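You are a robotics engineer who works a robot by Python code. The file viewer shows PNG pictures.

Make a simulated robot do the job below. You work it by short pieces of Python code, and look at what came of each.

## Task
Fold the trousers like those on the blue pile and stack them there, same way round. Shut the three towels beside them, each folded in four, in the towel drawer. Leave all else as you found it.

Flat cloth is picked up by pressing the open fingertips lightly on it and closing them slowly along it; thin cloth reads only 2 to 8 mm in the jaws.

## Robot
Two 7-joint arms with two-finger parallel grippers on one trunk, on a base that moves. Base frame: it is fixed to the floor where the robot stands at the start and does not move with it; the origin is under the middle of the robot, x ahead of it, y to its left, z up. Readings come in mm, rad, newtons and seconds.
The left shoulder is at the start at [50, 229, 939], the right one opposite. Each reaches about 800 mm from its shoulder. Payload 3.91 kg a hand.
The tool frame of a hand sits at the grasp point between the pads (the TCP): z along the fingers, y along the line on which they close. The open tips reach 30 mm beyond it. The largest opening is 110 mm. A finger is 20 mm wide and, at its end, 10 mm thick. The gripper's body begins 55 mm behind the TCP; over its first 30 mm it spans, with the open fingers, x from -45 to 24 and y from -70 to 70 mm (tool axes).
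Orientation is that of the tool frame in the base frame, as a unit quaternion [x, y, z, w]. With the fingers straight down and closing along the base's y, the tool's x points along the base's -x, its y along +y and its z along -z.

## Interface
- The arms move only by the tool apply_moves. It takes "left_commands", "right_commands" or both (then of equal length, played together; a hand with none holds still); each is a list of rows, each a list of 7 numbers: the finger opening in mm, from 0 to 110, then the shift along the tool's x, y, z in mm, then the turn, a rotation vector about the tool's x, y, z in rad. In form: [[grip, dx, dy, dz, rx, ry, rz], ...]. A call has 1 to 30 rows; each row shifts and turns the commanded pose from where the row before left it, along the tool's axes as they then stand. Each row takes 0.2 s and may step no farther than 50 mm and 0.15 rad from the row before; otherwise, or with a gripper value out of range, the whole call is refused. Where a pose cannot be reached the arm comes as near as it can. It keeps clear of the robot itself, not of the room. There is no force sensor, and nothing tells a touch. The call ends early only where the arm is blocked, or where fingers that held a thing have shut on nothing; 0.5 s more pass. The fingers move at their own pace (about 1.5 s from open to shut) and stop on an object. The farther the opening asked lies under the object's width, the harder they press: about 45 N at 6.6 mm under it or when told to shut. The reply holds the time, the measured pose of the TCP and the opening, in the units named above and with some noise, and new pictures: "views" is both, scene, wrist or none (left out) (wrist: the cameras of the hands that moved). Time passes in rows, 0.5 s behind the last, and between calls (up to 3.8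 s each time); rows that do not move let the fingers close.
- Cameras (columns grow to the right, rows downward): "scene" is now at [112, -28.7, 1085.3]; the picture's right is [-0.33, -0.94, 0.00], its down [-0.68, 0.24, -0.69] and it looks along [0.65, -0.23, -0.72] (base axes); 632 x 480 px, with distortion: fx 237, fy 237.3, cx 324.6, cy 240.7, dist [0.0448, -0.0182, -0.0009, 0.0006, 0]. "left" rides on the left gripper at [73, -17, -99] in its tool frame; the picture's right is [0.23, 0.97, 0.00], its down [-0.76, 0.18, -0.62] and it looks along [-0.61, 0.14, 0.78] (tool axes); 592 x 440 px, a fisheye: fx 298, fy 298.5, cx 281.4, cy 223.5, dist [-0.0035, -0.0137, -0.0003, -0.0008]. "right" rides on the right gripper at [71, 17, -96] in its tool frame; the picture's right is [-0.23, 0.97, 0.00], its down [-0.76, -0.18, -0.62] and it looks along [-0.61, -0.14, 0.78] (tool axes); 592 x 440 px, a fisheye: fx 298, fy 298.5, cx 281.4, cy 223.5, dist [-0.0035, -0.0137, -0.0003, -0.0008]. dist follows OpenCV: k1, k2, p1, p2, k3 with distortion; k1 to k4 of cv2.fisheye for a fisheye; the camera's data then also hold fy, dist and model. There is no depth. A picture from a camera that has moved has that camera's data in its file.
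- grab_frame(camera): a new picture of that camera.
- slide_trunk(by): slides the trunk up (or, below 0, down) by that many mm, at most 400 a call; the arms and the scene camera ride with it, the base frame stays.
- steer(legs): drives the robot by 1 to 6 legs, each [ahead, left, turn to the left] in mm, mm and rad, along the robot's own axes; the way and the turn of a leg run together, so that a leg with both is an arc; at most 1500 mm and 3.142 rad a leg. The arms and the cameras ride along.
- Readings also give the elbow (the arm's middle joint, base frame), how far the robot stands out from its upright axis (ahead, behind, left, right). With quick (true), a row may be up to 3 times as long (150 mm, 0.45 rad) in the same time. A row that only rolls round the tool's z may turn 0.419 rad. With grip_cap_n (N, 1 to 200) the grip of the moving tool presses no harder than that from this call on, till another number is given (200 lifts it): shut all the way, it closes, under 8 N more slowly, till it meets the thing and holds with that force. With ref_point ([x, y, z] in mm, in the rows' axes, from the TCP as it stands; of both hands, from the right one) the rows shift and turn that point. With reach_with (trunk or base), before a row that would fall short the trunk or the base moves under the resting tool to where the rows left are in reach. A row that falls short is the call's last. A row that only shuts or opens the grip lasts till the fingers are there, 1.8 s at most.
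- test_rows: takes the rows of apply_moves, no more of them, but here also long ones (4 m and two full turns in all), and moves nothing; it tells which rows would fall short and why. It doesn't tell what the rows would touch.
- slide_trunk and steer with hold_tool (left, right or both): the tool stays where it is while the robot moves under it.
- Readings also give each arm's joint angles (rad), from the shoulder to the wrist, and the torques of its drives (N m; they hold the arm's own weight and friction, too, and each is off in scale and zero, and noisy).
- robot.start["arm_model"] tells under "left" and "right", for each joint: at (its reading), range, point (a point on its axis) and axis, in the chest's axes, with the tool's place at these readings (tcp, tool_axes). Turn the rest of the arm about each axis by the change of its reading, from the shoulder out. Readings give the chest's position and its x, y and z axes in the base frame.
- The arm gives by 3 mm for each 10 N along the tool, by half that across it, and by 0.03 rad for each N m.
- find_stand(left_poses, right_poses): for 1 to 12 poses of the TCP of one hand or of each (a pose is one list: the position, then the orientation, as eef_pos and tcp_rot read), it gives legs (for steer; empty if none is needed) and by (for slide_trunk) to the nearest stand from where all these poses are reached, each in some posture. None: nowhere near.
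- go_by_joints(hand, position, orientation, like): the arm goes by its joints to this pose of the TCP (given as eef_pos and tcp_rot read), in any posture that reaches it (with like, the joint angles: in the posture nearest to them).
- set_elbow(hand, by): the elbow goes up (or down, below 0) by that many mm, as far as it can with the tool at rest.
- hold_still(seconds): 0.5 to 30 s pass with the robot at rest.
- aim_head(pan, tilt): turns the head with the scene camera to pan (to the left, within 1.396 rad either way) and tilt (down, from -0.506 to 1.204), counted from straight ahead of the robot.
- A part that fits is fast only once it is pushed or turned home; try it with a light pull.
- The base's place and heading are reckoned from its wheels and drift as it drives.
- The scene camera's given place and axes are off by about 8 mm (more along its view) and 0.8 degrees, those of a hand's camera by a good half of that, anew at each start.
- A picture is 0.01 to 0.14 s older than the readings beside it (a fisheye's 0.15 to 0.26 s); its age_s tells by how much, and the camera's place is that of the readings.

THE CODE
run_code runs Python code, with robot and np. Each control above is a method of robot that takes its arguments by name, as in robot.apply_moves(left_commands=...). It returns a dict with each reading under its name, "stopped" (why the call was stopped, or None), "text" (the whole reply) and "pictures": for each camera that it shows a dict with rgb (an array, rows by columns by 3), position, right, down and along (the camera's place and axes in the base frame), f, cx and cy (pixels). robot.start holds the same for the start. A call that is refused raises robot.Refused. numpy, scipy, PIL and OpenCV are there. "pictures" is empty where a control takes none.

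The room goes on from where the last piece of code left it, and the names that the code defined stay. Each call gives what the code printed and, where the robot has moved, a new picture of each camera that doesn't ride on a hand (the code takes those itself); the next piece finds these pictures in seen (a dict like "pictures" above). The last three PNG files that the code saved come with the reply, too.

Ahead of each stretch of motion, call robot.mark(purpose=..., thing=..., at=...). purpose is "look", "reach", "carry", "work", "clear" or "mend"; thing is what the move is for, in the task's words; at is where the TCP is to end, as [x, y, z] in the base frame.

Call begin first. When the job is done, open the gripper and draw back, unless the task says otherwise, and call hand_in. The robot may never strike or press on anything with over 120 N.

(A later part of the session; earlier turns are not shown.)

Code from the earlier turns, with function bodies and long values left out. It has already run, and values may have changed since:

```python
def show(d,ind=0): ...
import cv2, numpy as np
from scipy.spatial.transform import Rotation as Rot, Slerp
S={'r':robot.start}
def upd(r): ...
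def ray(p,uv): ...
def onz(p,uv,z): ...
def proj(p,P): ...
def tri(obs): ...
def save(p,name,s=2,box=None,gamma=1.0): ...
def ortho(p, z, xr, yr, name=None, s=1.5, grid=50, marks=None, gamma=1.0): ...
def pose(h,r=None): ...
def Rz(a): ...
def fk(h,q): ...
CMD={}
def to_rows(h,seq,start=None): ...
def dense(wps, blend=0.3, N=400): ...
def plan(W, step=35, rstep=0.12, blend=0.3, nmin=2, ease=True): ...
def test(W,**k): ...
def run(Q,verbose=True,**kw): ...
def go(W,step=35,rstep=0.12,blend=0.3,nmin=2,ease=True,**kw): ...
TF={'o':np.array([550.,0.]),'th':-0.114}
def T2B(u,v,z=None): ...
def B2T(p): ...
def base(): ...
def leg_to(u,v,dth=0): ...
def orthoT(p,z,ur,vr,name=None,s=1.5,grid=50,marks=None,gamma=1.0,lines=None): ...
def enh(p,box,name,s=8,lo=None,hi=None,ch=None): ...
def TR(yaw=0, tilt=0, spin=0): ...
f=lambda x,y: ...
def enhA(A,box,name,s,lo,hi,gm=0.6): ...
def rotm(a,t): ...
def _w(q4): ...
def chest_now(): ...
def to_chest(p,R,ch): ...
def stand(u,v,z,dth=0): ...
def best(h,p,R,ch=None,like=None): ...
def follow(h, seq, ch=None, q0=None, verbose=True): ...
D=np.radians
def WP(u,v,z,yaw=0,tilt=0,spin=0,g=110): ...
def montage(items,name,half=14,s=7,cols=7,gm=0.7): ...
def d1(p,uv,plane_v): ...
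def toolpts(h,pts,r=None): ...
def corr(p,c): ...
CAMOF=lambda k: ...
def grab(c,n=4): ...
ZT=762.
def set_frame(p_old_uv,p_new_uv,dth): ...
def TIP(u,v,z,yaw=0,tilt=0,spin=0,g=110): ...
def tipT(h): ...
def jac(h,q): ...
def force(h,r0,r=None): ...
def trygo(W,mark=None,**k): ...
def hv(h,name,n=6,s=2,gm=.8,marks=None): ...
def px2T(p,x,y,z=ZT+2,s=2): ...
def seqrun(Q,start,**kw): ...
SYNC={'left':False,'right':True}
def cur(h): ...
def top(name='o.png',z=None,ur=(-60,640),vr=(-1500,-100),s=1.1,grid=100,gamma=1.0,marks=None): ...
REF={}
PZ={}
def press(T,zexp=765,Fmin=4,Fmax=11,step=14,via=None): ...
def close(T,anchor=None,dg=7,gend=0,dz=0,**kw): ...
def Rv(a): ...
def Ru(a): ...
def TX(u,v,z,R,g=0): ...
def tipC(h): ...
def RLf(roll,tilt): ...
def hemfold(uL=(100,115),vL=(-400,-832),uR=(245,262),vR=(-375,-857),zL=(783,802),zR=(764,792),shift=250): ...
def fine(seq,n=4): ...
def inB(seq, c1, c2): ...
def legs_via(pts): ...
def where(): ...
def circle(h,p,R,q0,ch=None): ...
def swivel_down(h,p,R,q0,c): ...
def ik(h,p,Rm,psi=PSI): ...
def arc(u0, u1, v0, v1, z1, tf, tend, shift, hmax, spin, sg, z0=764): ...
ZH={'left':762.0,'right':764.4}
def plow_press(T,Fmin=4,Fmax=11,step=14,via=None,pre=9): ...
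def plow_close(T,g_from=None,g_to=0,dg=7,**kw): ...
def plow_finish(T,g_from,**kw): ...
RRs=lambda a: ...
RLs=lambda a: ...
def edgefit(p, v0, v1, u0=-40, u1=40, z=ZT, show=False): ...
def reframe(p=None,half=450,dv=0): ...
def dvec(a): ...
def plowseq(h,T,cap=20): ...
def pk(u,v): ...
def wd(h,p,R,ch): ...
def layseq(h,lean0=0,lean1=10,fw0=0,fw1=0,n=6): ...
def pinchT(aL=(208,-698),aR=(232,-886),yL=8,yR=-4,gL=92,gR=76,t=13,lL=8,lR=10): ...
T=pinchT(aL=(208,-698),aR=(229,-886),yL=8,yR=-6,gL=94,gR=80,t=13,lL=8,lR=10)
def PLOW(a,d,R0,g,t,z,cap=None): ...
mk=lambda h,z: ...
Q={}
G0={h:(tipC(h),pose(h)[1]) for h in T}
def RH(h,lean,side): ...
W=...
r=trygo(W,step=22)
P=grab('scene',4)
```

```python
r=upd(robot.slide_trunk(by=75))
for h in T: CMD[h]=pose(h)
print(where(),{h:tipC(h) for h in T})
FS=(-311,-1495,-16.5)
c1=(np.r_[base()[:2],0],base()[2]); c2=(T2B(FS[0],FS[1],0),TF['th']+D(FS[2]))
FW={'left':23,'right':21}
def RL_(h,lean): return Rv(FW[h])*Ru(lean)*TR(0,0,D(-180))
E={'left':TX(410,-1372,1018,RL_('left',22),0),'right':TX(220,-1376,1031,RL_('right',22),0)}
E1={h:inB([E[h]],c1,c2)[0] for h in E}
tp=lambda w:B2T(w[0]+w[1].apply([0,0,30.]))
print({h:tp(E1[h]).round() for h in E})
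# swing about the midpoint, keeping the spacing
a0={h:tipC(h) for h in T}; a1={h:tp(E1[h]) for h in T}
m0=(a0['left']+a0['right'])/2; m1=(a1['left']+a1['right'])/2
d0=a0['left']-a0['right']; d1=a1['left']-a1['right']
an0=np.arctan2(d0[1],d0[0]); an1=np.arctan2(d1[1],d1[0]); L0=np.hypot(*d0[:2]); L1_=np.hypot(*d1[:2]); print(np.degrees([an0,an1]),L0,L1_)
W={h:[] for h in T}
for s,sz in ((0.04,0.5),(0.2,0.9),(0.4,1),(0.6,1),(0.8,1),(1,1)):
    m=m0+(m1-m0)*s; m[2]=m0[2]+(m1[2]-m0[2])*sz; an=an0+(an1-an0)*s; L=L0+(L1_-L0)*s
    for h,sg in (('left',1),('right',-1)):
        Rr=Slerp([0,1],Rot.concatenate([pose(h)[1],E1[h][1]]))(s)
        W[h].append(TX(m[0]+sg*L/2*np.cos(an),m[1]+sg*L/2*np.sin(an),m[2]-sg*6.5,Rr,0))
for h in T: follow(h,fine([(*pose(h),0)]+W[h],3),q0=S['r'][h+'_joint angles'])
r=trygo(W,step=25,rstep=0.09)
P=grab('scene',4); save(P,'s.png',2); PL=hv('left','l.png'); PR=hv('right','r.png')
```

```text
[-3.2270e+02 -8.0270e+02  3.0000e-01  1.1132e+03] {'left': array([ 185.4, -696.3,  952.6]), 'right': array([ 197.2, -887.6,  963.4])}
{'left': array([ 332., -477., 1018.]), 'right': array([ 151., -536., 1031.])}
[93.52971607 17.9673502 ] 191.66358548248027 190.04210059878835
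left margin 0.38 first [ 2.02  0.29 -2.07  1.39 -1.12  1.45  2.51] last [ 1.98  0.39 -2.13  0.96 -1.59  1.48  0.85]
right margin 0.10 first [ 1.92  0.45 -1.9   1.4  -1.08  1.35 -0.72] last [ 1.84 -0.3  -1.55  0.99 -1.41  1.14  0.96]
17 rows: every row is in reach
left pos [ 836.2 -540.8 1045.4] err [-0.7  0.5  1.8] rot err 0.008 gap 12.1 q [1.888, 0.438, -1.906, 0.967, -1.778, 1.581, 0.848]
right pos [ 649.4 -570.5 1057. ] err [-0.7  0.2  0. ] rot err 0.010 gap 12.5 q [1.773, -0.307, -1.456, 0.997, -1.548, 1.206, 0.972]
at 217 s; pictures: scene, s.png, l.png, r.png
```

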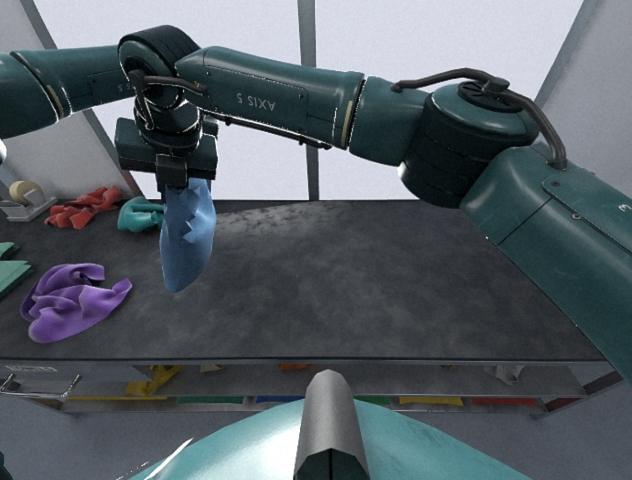

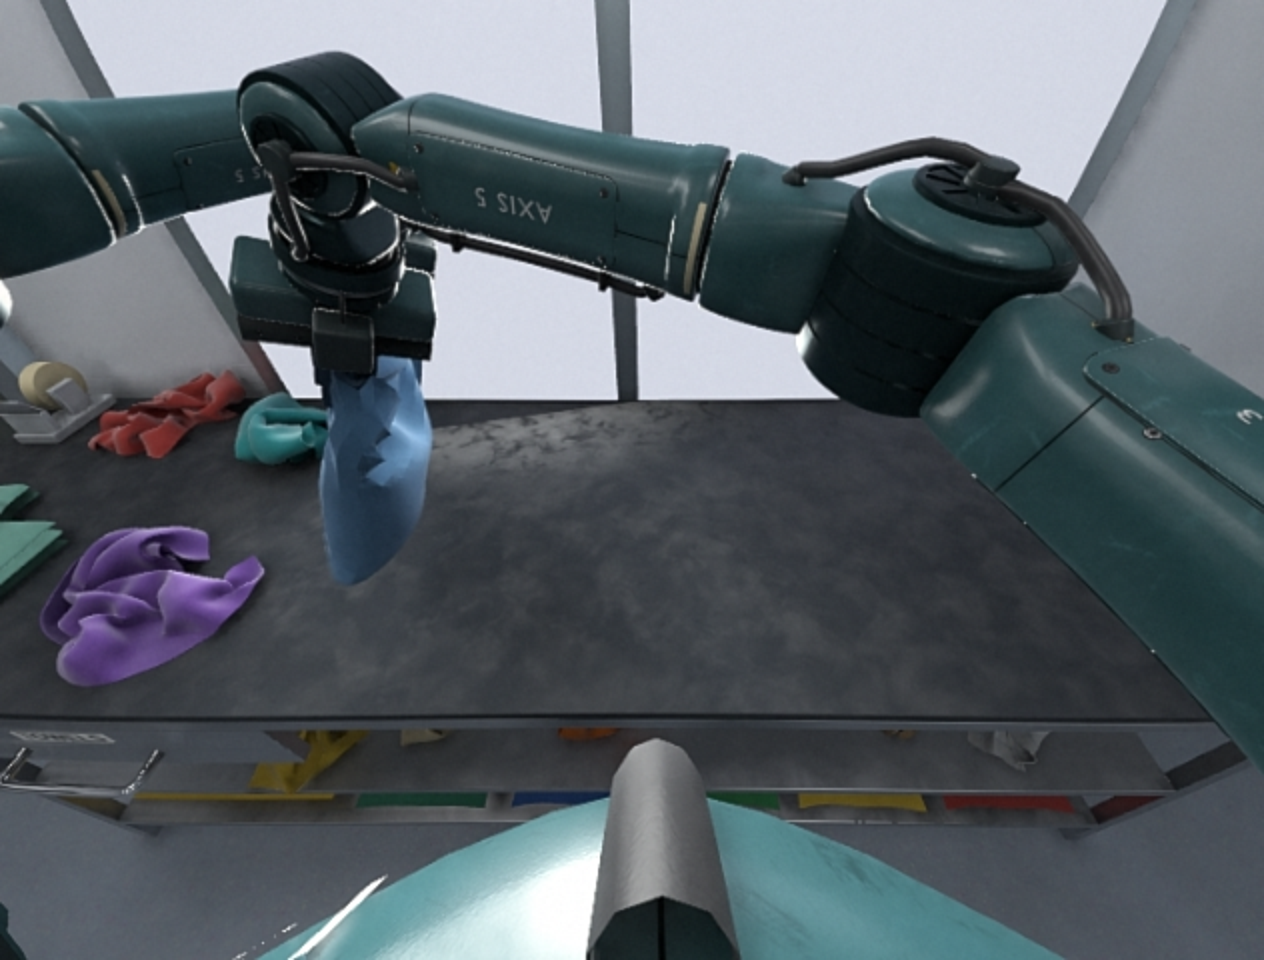

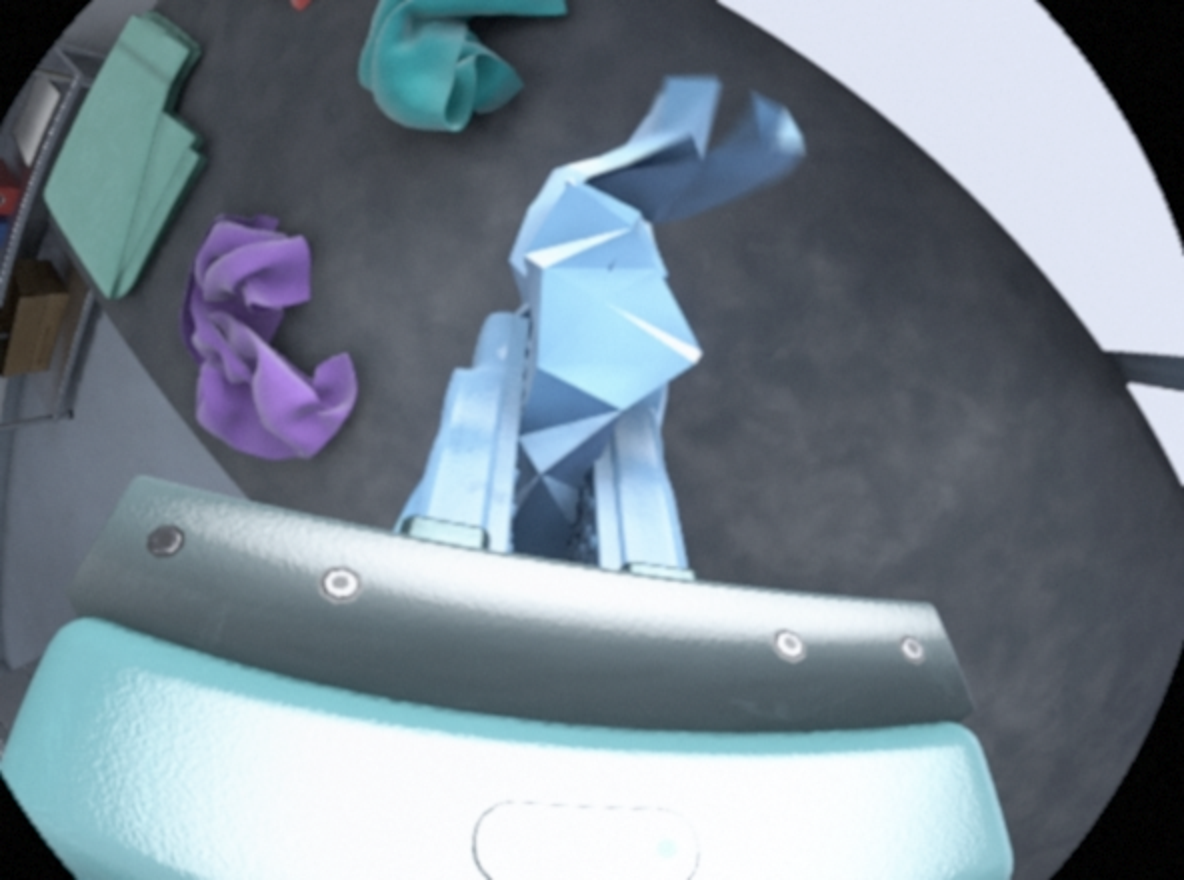

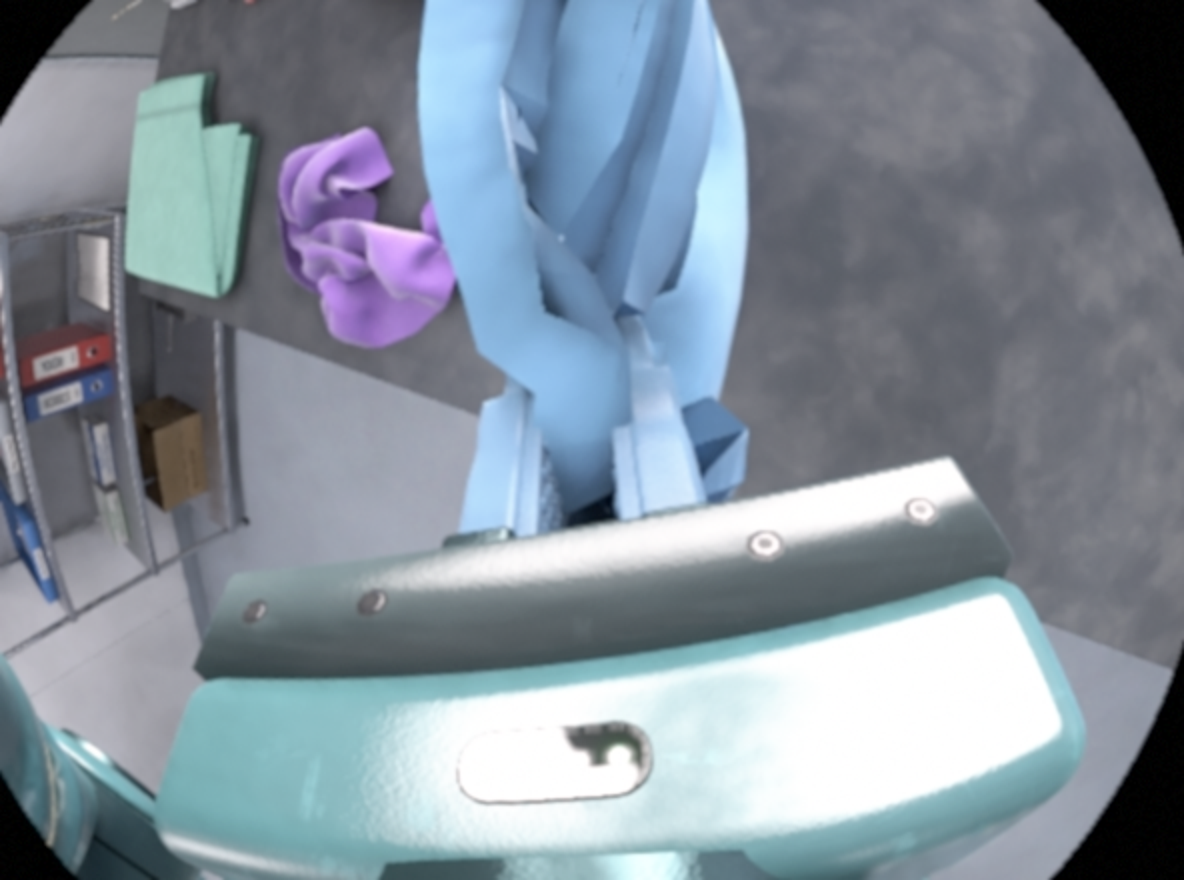

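```python
TW={'P':P,'PL':PL,'PR':PR,'TF':{k:np.copy(v) for k,v in TF.items()}}
reframe(half=350)
legs=legs_via([(-332,-1150,-8),(-315,-1492,-16.5)]); print(legs)
r=upd(robot.steer(legs=legs)); print(r['stopped'])
for h in T: CMD[h]=pose(h)
print(where())
P=grab('scene',8); save(P,'s.png',2); PL=hv('left','l.png'); PR=hv('right','r.png')
```

```text
edge u -0.8 at v -812 slope -0.0048 (86 of 88)
base [-321.9 -801.1   -0.  1114.7]
[[14.28472863322747, -348.99090882494687, -0.1393769051086485], [89.25952341824046, -330.9093868112112, -0.14835298641951805]]
None
[ -316.  -1485.7   -16.9  1114.2]
at 226 s; pictures: scene, s.png, l.png, r.png
```

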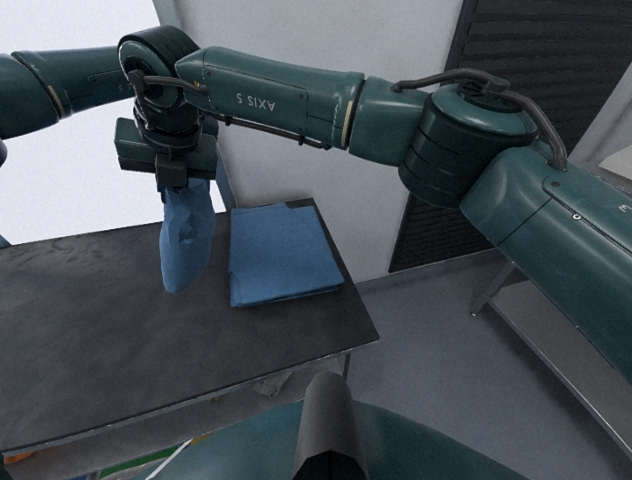

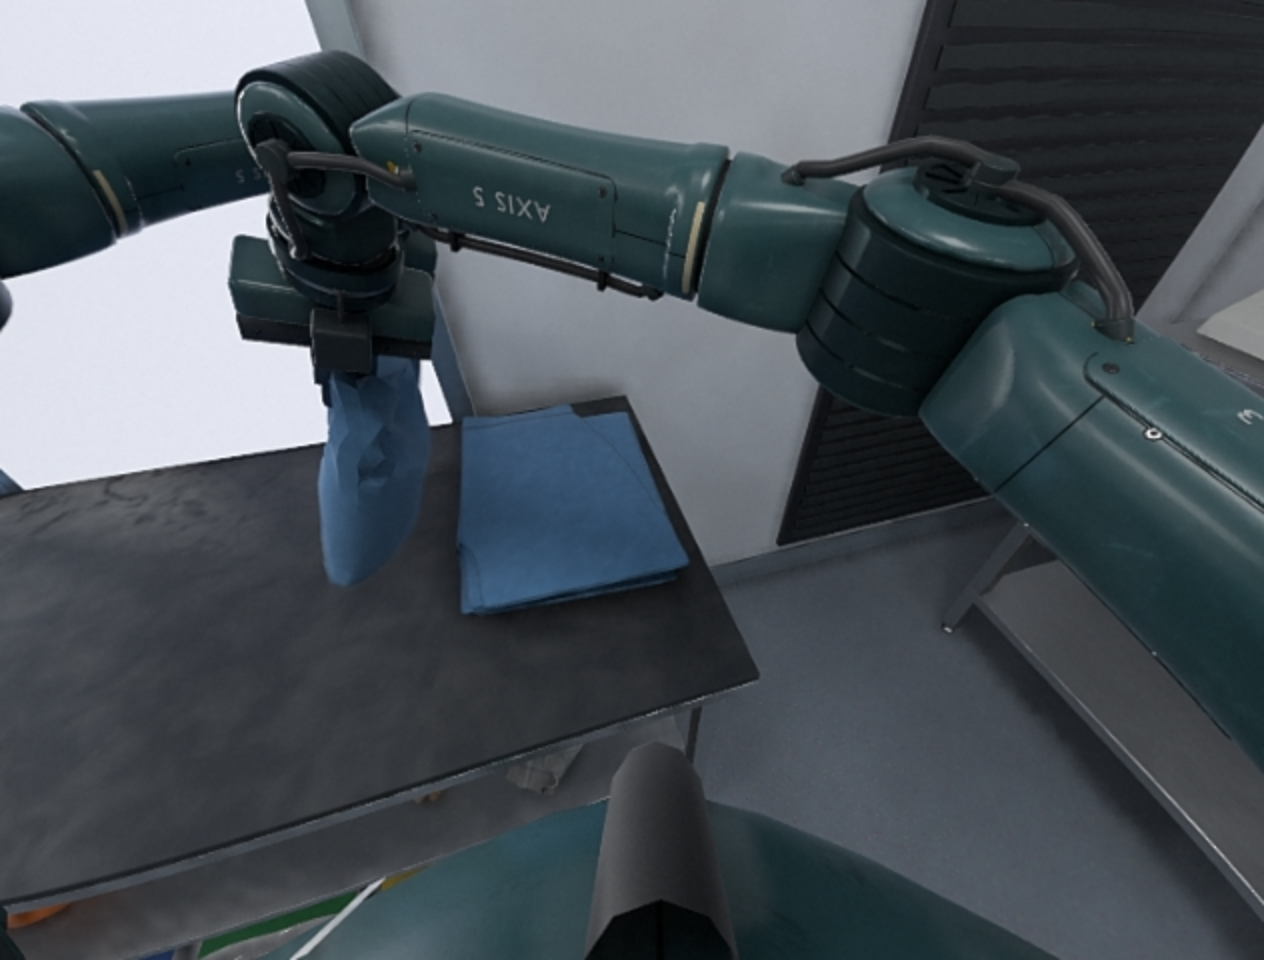

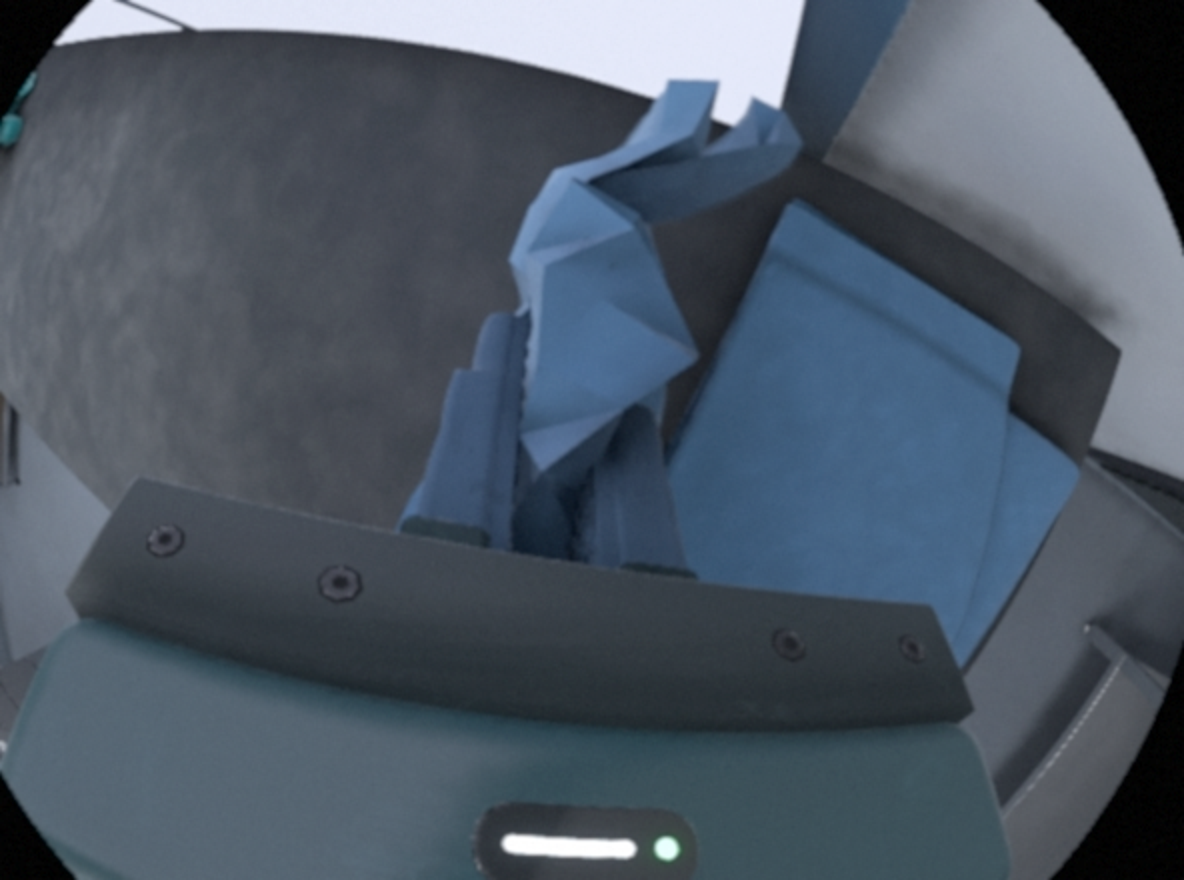

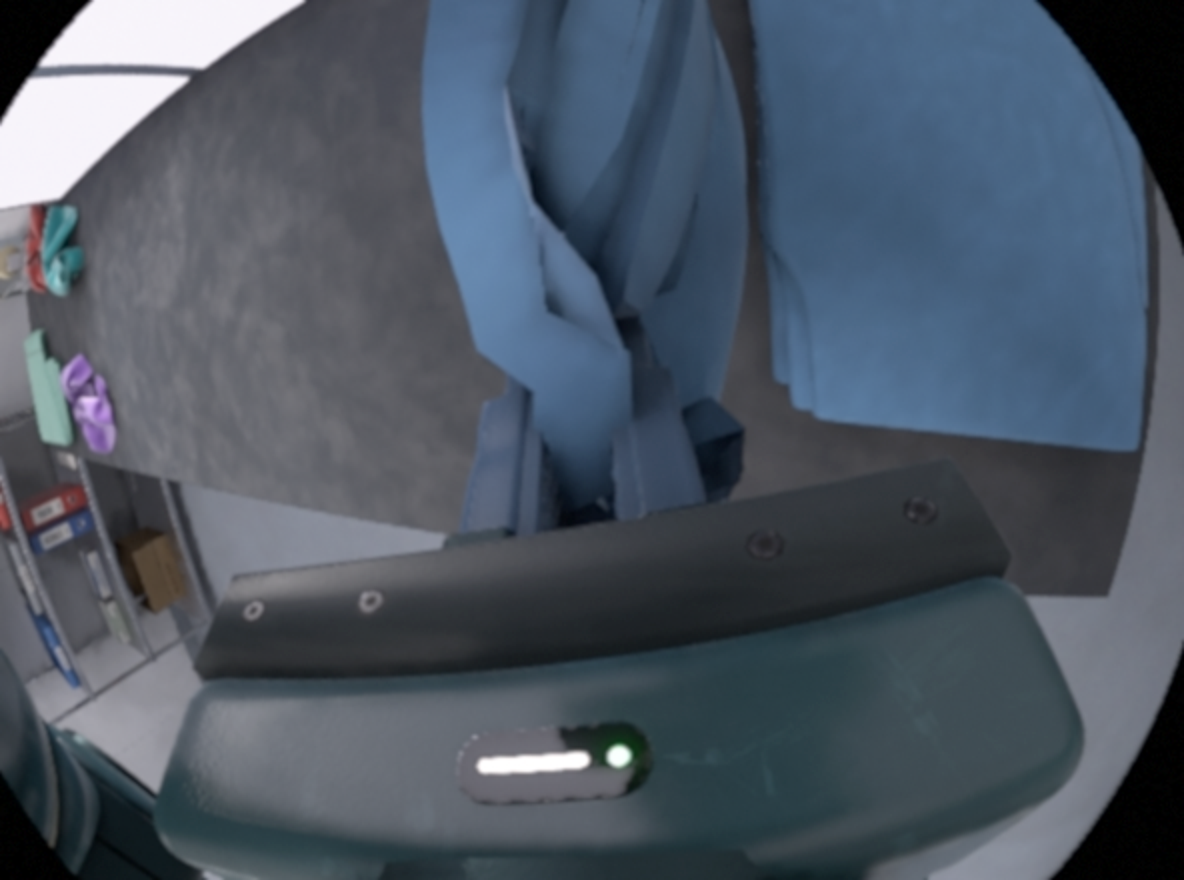

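```python
c,vm,k,n,N=edgefit(P,-1680,-1050); print(c,vm,k,n,N)
set_frame((c,vm),(0,vm),-np.arctan(k)); print(where())
def tr2(*obs):
    out=tri([(p,(x/2-.5,y/2-.5)) for p,x,y in obs]); return out
print('table corners',px2T(P,759,679,ZT),px2T(P,626,396,ZT),px2T(PR,1108,596,ZT),px2T(PL,1121,351,ZT))
for z in (795,802,808):
    print(z,'scene',[tuple(px2T(P,x,y,z)[:2].tolist()) for x,y in [(463,417),(571,405),(628,413),(689,565),(472,608),(457,545)]])
    print(z,'left',[tuple(px2T(PL,x,y,z)[:2].tolist()) for x,y in [(795,200),(1021,345),(1079,467)]],'right',[tuple(px2T(PR,x,y,z)[:2].tolist()) for x,y in [(1138,449),(815,415),(795,407),(770,250)]])
print({h:tipC(h) for h in T})
orthoT(P,802,(60,600),(-1760,-1280),'o.png',s=2,grid=50,gamma=0.8)
```

```text
-1.1388888888888884 -1348.0 0.005112868994790662 72 79
[ -314.2 -1487.3   -16.6  1114.2]
table corners [   -3.8 -1698.6   762. ] [  575.2 -1700.9   762. ] [   -2.8 -1697.    762. ] [  578.2 -1703.9   762. ]
795 scene [(539.2, -1408.0), (523.7, -1589.3), (471.0, -1679.1), (134.9, -1668.6), (149.0, -1415.4), (249.1, -1398.9)]
795 left [(536.0, -1414.0), (523.5, -1591.0), (475.0, -1677.9)] right [(129.8, -1669.8), (140.7, -1425.8), (145.4, -1412.6), (244.8, -1399.2)]
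802 scene [(528.2, -1409.8), (512.9, -1588.3), (461.0, -1676.8), (129.9, -1666.4), (143.8, -1417.0), (242.4, -1400.8)]
802 left [(533.9, -1413.7), (521.7, -1587.4), (474.1, -1672.6)] right [(131.9, -1665.4), (142.6, -1426.0), (147.2, -1413.0), (244.8, -1399.8)]
808 scene [(518.7, -1411.3), (503.6, -1587.4), (452.4, -1674.8), (125.7, -1664.6), (139.4, -1418.4), (236.6, -1402.4)]
808 left [(532.1, -1413.5), (520.1, -1584.3), (473.3, -1668.0)] right [(133.7, -1661.6), (144.2, -1426.1), (148.8, -1413.3), (244.8, -1400.3)]
{'left': array([  407.9, -1364.8,  1020.1]), 'right': array([  218.2, -1369.4,  1031.3])}
at 226 s; pictures: o.png
```

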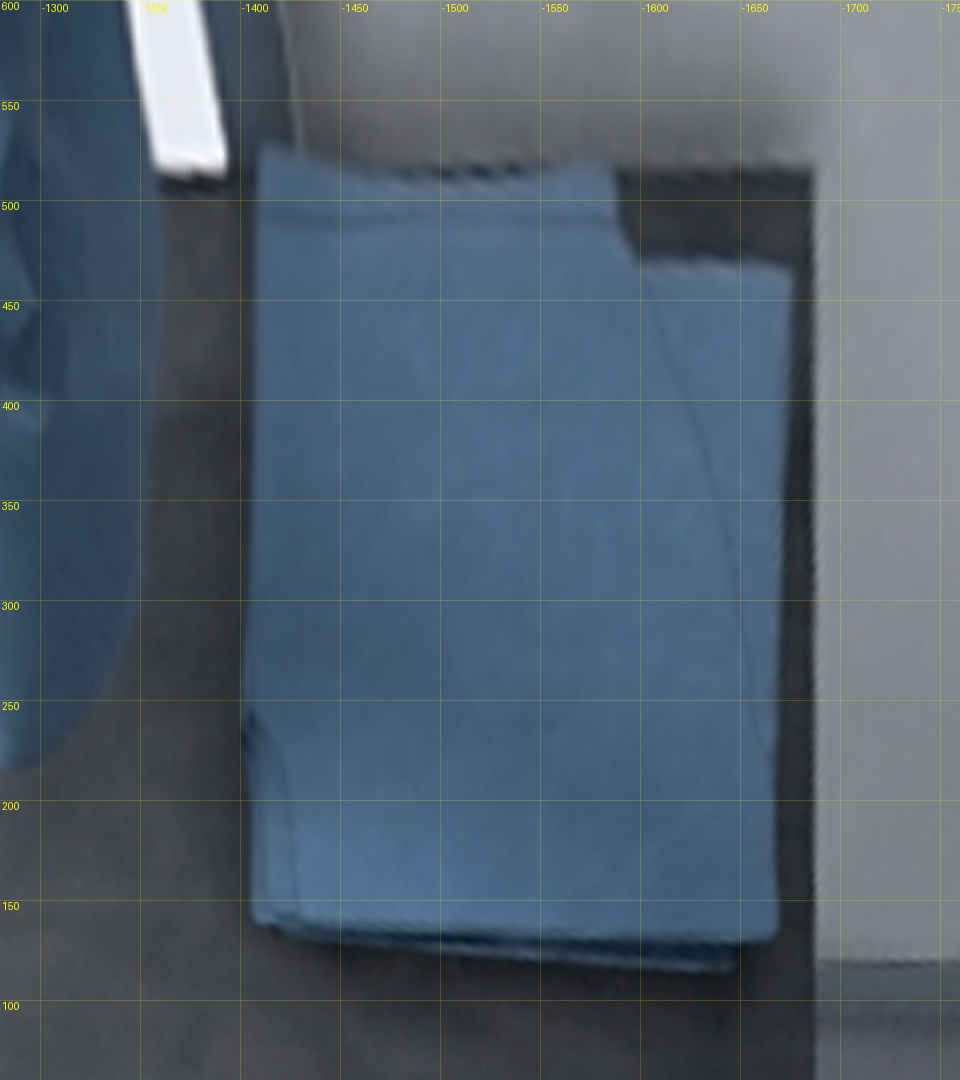

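```python
pin=T2B(*tipC('left'))
for xy in [(668,80),(718,82),(752,98),(802,145),(650,222),(560,172)]:
    d=ray(PL,(xy[0]/2-.5,xy[1]/2-.5))[0]; o=np.array(PL['position']); out=[]
    for L in (119,170,226):
        b=d@(o-pin); c=(o-pin)@(o-pin)-L*L; disc=b*b-c
        out.append(B2T(o+d*(-b+np.sqrt(disc))).round() if disc>0 else None)
    print(xy,out)
save(PL,'a.png',5,box=(230,10,440,200),gamma=0.7); save(P,'b.png',7,box=(130,160,250,310),gamma=0.6)
for xy in [(345,586),(322,500),(428,450)]:
    d=ray(P,(xy[0]/2-.5,xy[1]/2-.5))[0]; o=np.array(P['position'])
    print(xy,[B2T(o+d*t).round() for t in (520,560,600,700,800)])
```

```text
(668, 80) [array([  512., -1352.,   963.]), array([  534., -1339.,   910.]), array([  558., -1326.,   855.])]
(718, 82) [array([  515., -1369.,   969.]), array([  540., -1361.,   913.]), array([  565., -1352.,   858.])]
(752, 98) [array([  514., -1382.,   968.]), array([  539., -1377.,   912.]), array([  564., -1372.,   856.])]
(802, 145) [array([  506., -1403.,   964.]), array([  529., -1404.,   907.]), array([  551., -1405.,   850.])]
(650, 222) [array([  467., -1358.,   917.]), array([  475., -1348.,   865.]), array([  484., -1339.,   809.])]
(560, 172) [array([  472., -1318.,   931.]), array([  481., -1300.,   881.]), array([  492., -1281.,   827.])]
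(345, 586) [array([  128., -1332.,   900.]), array([  153., -1317.,   872.]), array([  178., -1303.,   845.]), array([  240., -1266.,   775.]), array([  302., -1229.,   706.])]
(322, 500) [array([  182., -1329.,   959.]), array([  211., -1314.,   935.]), array([  240., -1299.,   912.]), array([  312., -1261.,   854.]), array([  384., -1224.,   797.])]
(428, 450) [array([  221., -1417.,   965.]), array([  253., -1409.,   943.]), array([  285., -1401.,   920.]), array([  364., -1380.,   864.]), array([  444., -1360.,   807.])]
at 226 s; pictures: a.png, b.png
```

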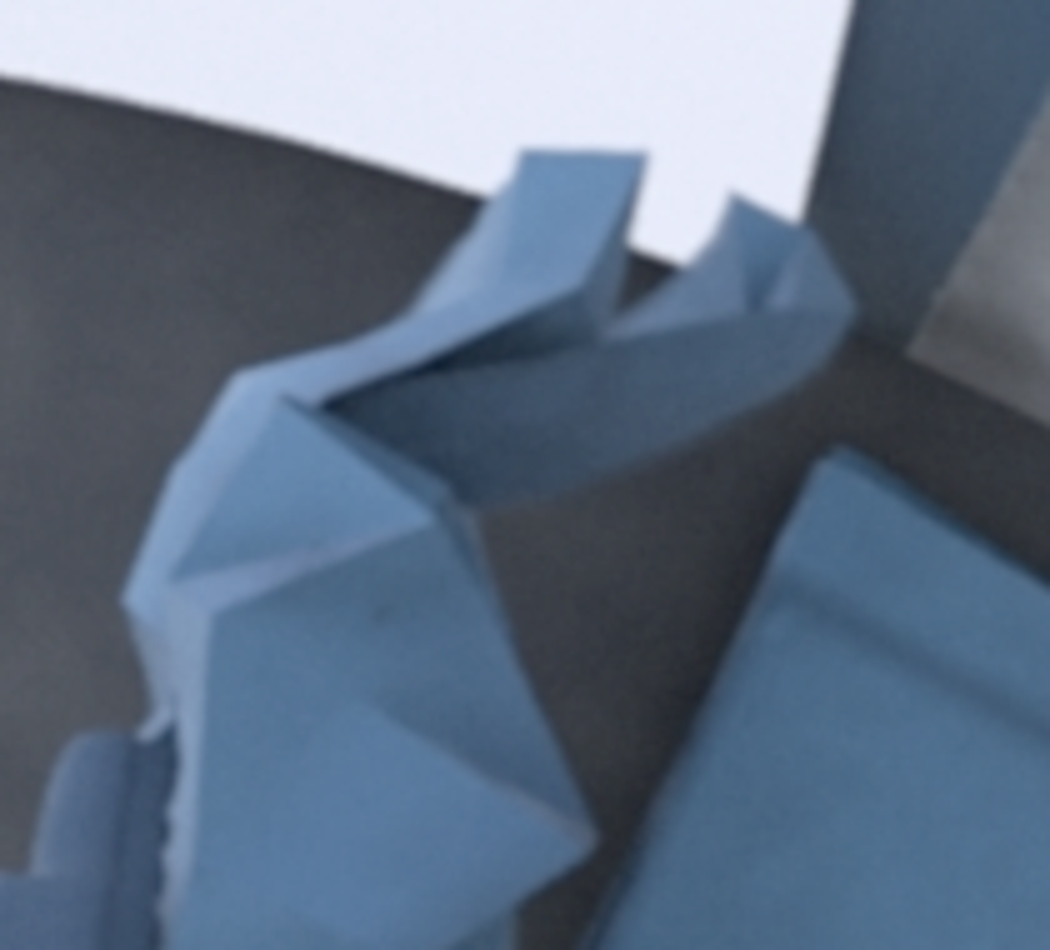

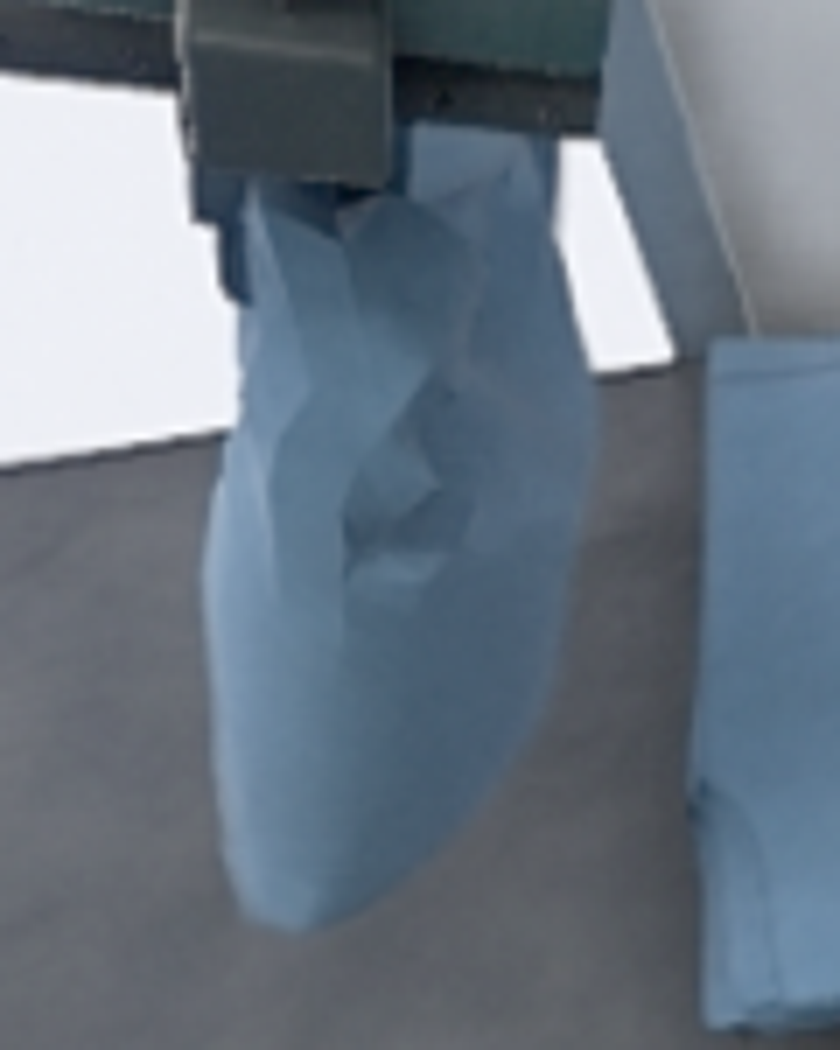

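```python
pts=[(414,-1422,985,18,0),(414,-1482,942,14,.3),(409,-1542,885,9,.65),(403,-1588,835,5,1),(402,-1593,822,4,1)]
W={'left':[TX(u,v,z,RL_('left',l),0) for u,v,z,l,s in pts],
   'right':[TX(u-190+1*s,v-4-10*s,z+11-8*s,RL_('right',l+4*s),0) for u,v,z,l,s in pts]}
for h in T: follow(h,fine([(*pose(h),0)]+W[h],3),q0=S['r'][h+'_joint angles'])
r0=S['r']
r=trygo(W,step=18,rstep=0.08)
P=grab('scene',6); save(P,'s.png',4,box=(170,120,420,340),gamma=0.7); PL=hv('left','l.png',gm=.6); PR=hv('right','r.png',gm=.6)
```

```text
left row 12 out of reach
right margin 0.10 first [ 1.84 -0.3  -1.55  1.   -1.43  1.14  0.97] last [ 1.65  0.21 -1.95  1.47 -1.71  0.9   1.04]
19 rows: left hand would fall short: row 18 (row 18: the arm is stretched; short by 12.0 mm and 0.017 rad; the last pose is in reach with the trunk moved by -50.0 mm; with reach_with the robot looks for a place from which the rows are in reach)
NOT MOVED
at 226 s; pictures: scene, s.png, l.png, r.png
```

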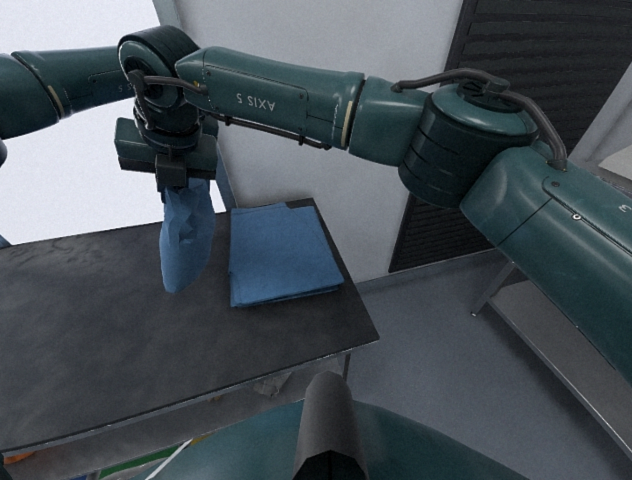

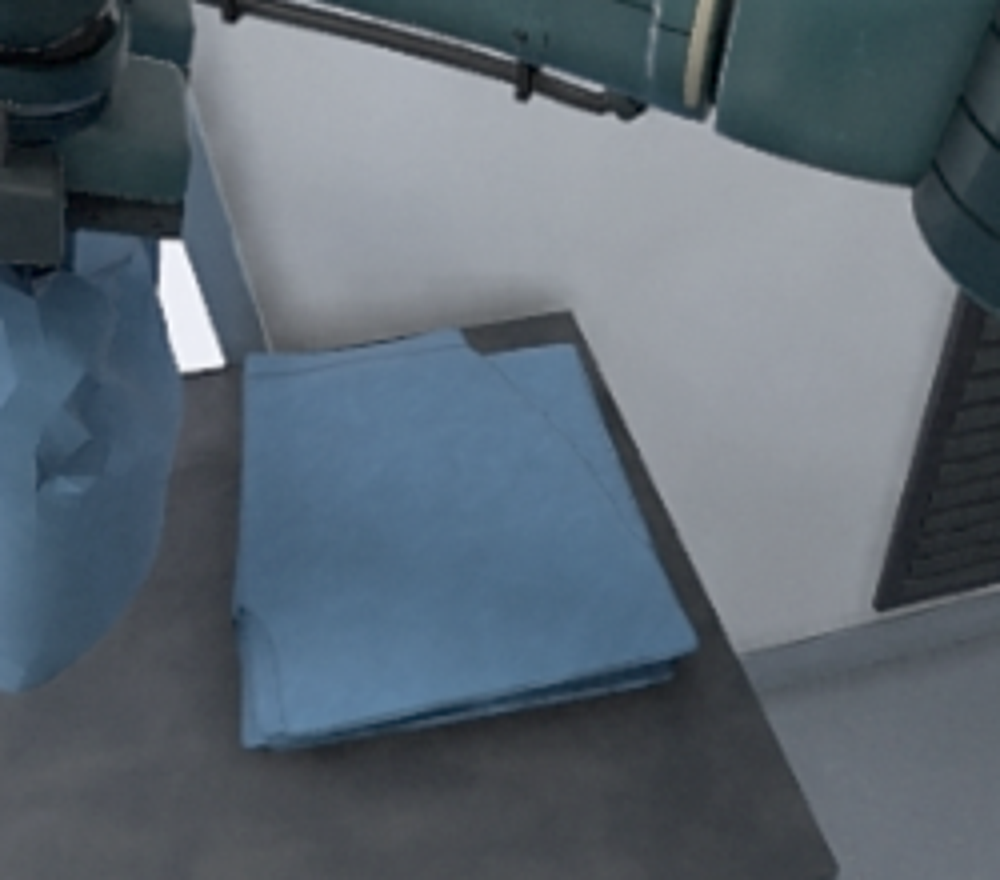

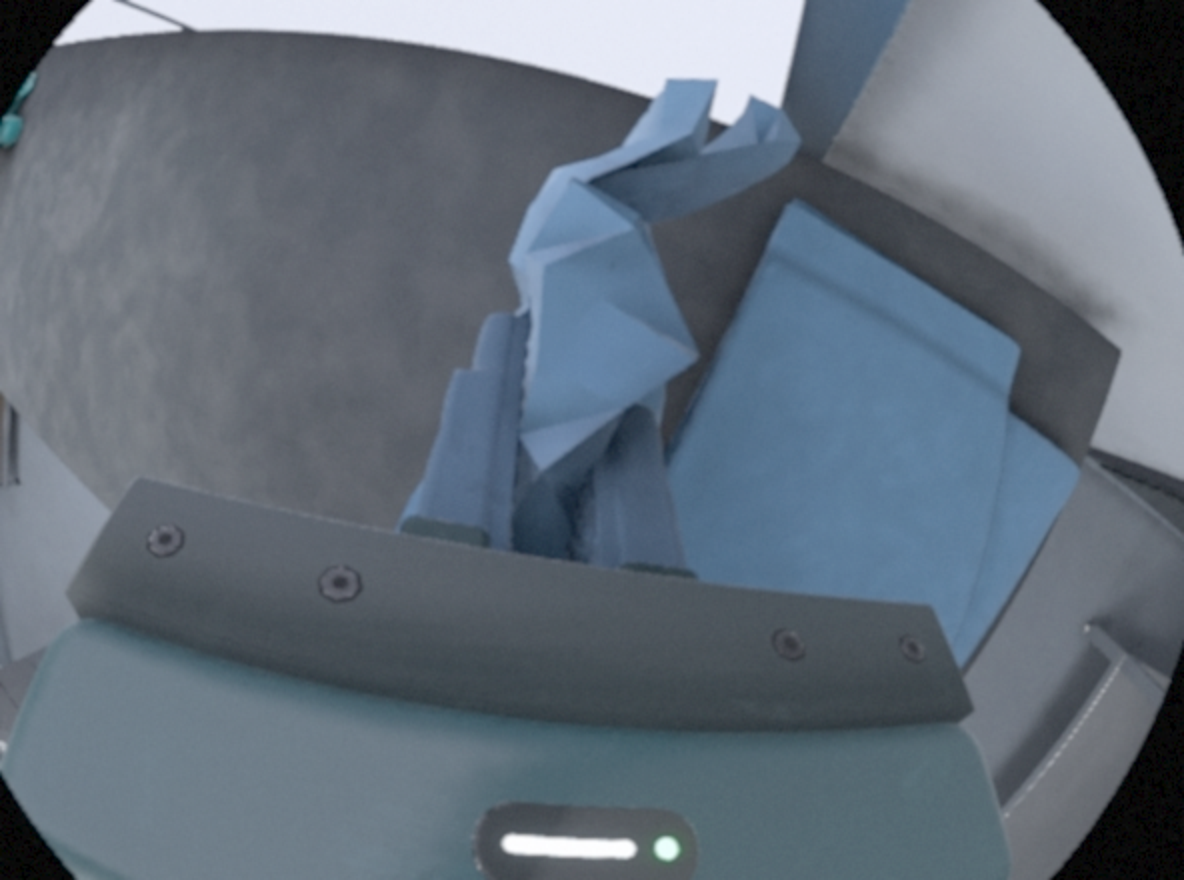

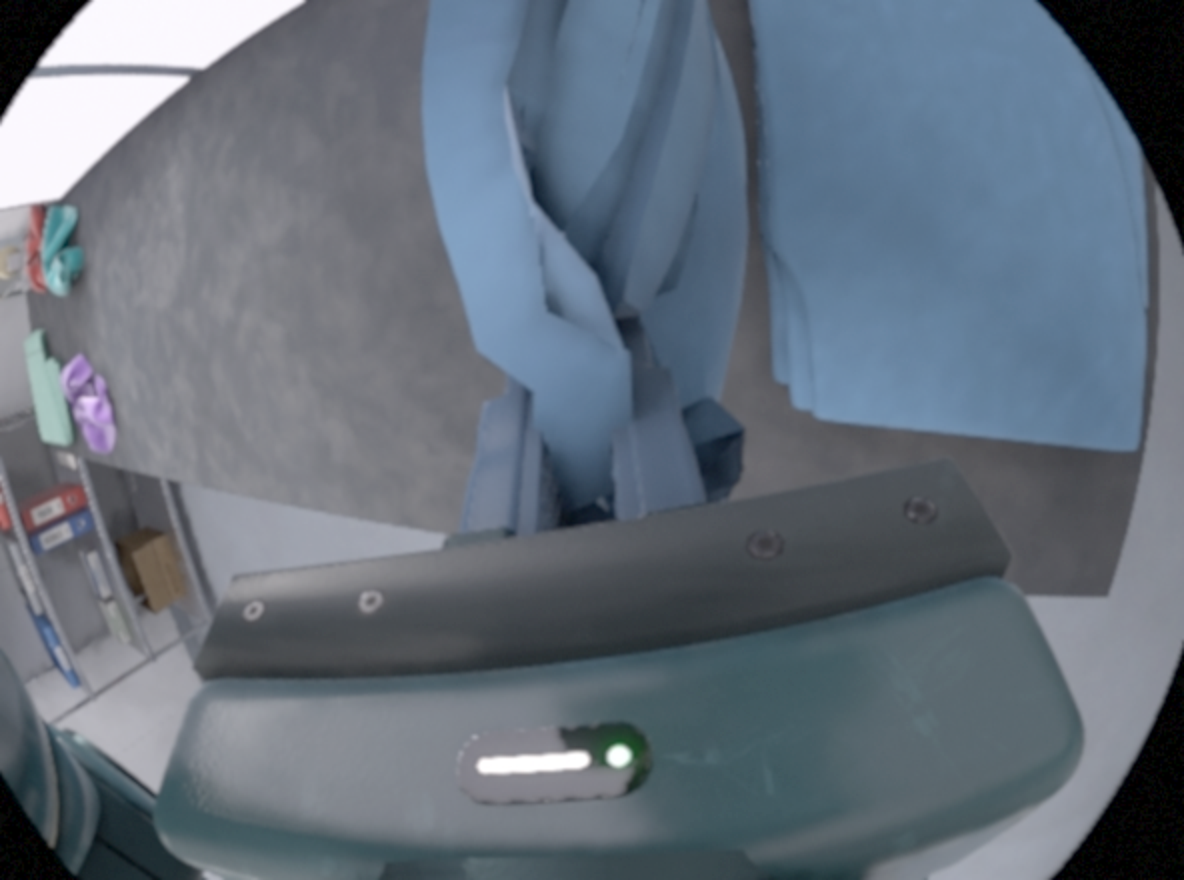

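```python
def layW(pts): return {'left':[TX(u,v,z,RL_('left',l),0) for u,v,z,l,s in pts],
   'right':[TX(u-190+1*s,v-4-10*s,z+11-8*s,RL_('right',l+2*s),0) for u,v,z,l,s in pts]}
W=layW([(413,-1422,985,21,0),(413,-1472,948,19,.25),(411,-1512,913,16,.5)])
W2=layW([(411,-1512,913,16,.5),(408,-1548,880,18,.7),(403,-1588,838,22,1),(402,-1596,826,24,1)])
for vb in (-1580,-1600,-1620):
    ch=stand(-314,vb,1114,D(-16.6)); print(vb,[round(follow(h,W2[h],ch,verbose=False),2) for h in T],best('left',*TX(402,-1680,820,RL_('left',8))[:2],ch)[:20])
r=trygo(W,step=18,rstep=0.08)
if r:
    r=upd(robot.steer(legs=legs_via([(-314,-1605,-16.6)]),hold_tool='both')); print(r['stopped'])
    for h in T: CMD[h]=pose(h)
    print(where(),{h:tipC(h) for h in T})
    P=grab('scene',6); save(P,'s.png',4,box=(110,120,390,340),gamma=0.7); PL=hv('left','l.png',gm=.6); PR=hv('right','r.png',gm=.6)
```

```text
-1580 [-9, np.float64(0.24)] out of reach
-1600 [np.float64(0.35), np.float64(0.18)] out of reach
-1620 [np.float64(0.48), np.float64(0.11)] d 603 | m 0.40 q [ 1
12 rows: every row is in reach
left pos [  749.2 -1570.2   938.8] err [-0.6 -0.3 -0.7] rot err 0.004 gap 12.1 q [1.63, 0.019, -1.864, 0.499, -1.772, 1.408, 0.869]
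right pos [  561.7 -1549.9   946.7] err [-0.4 -0.3 -0.1] rot err 0.007 gap 12.1 q [1.597, 0.113, -1.6, 1.386, -1.67, 1.098, 0.958]
None
[ -312.5 -1599.1   -16.7  1114.5] {'left': array([  410.9, -1510.6,   912.6]), 'right': array([  221.6, -1519.7,   920.3])}
at 232 s; pictures: scene, s.png, l.png, r.png
```

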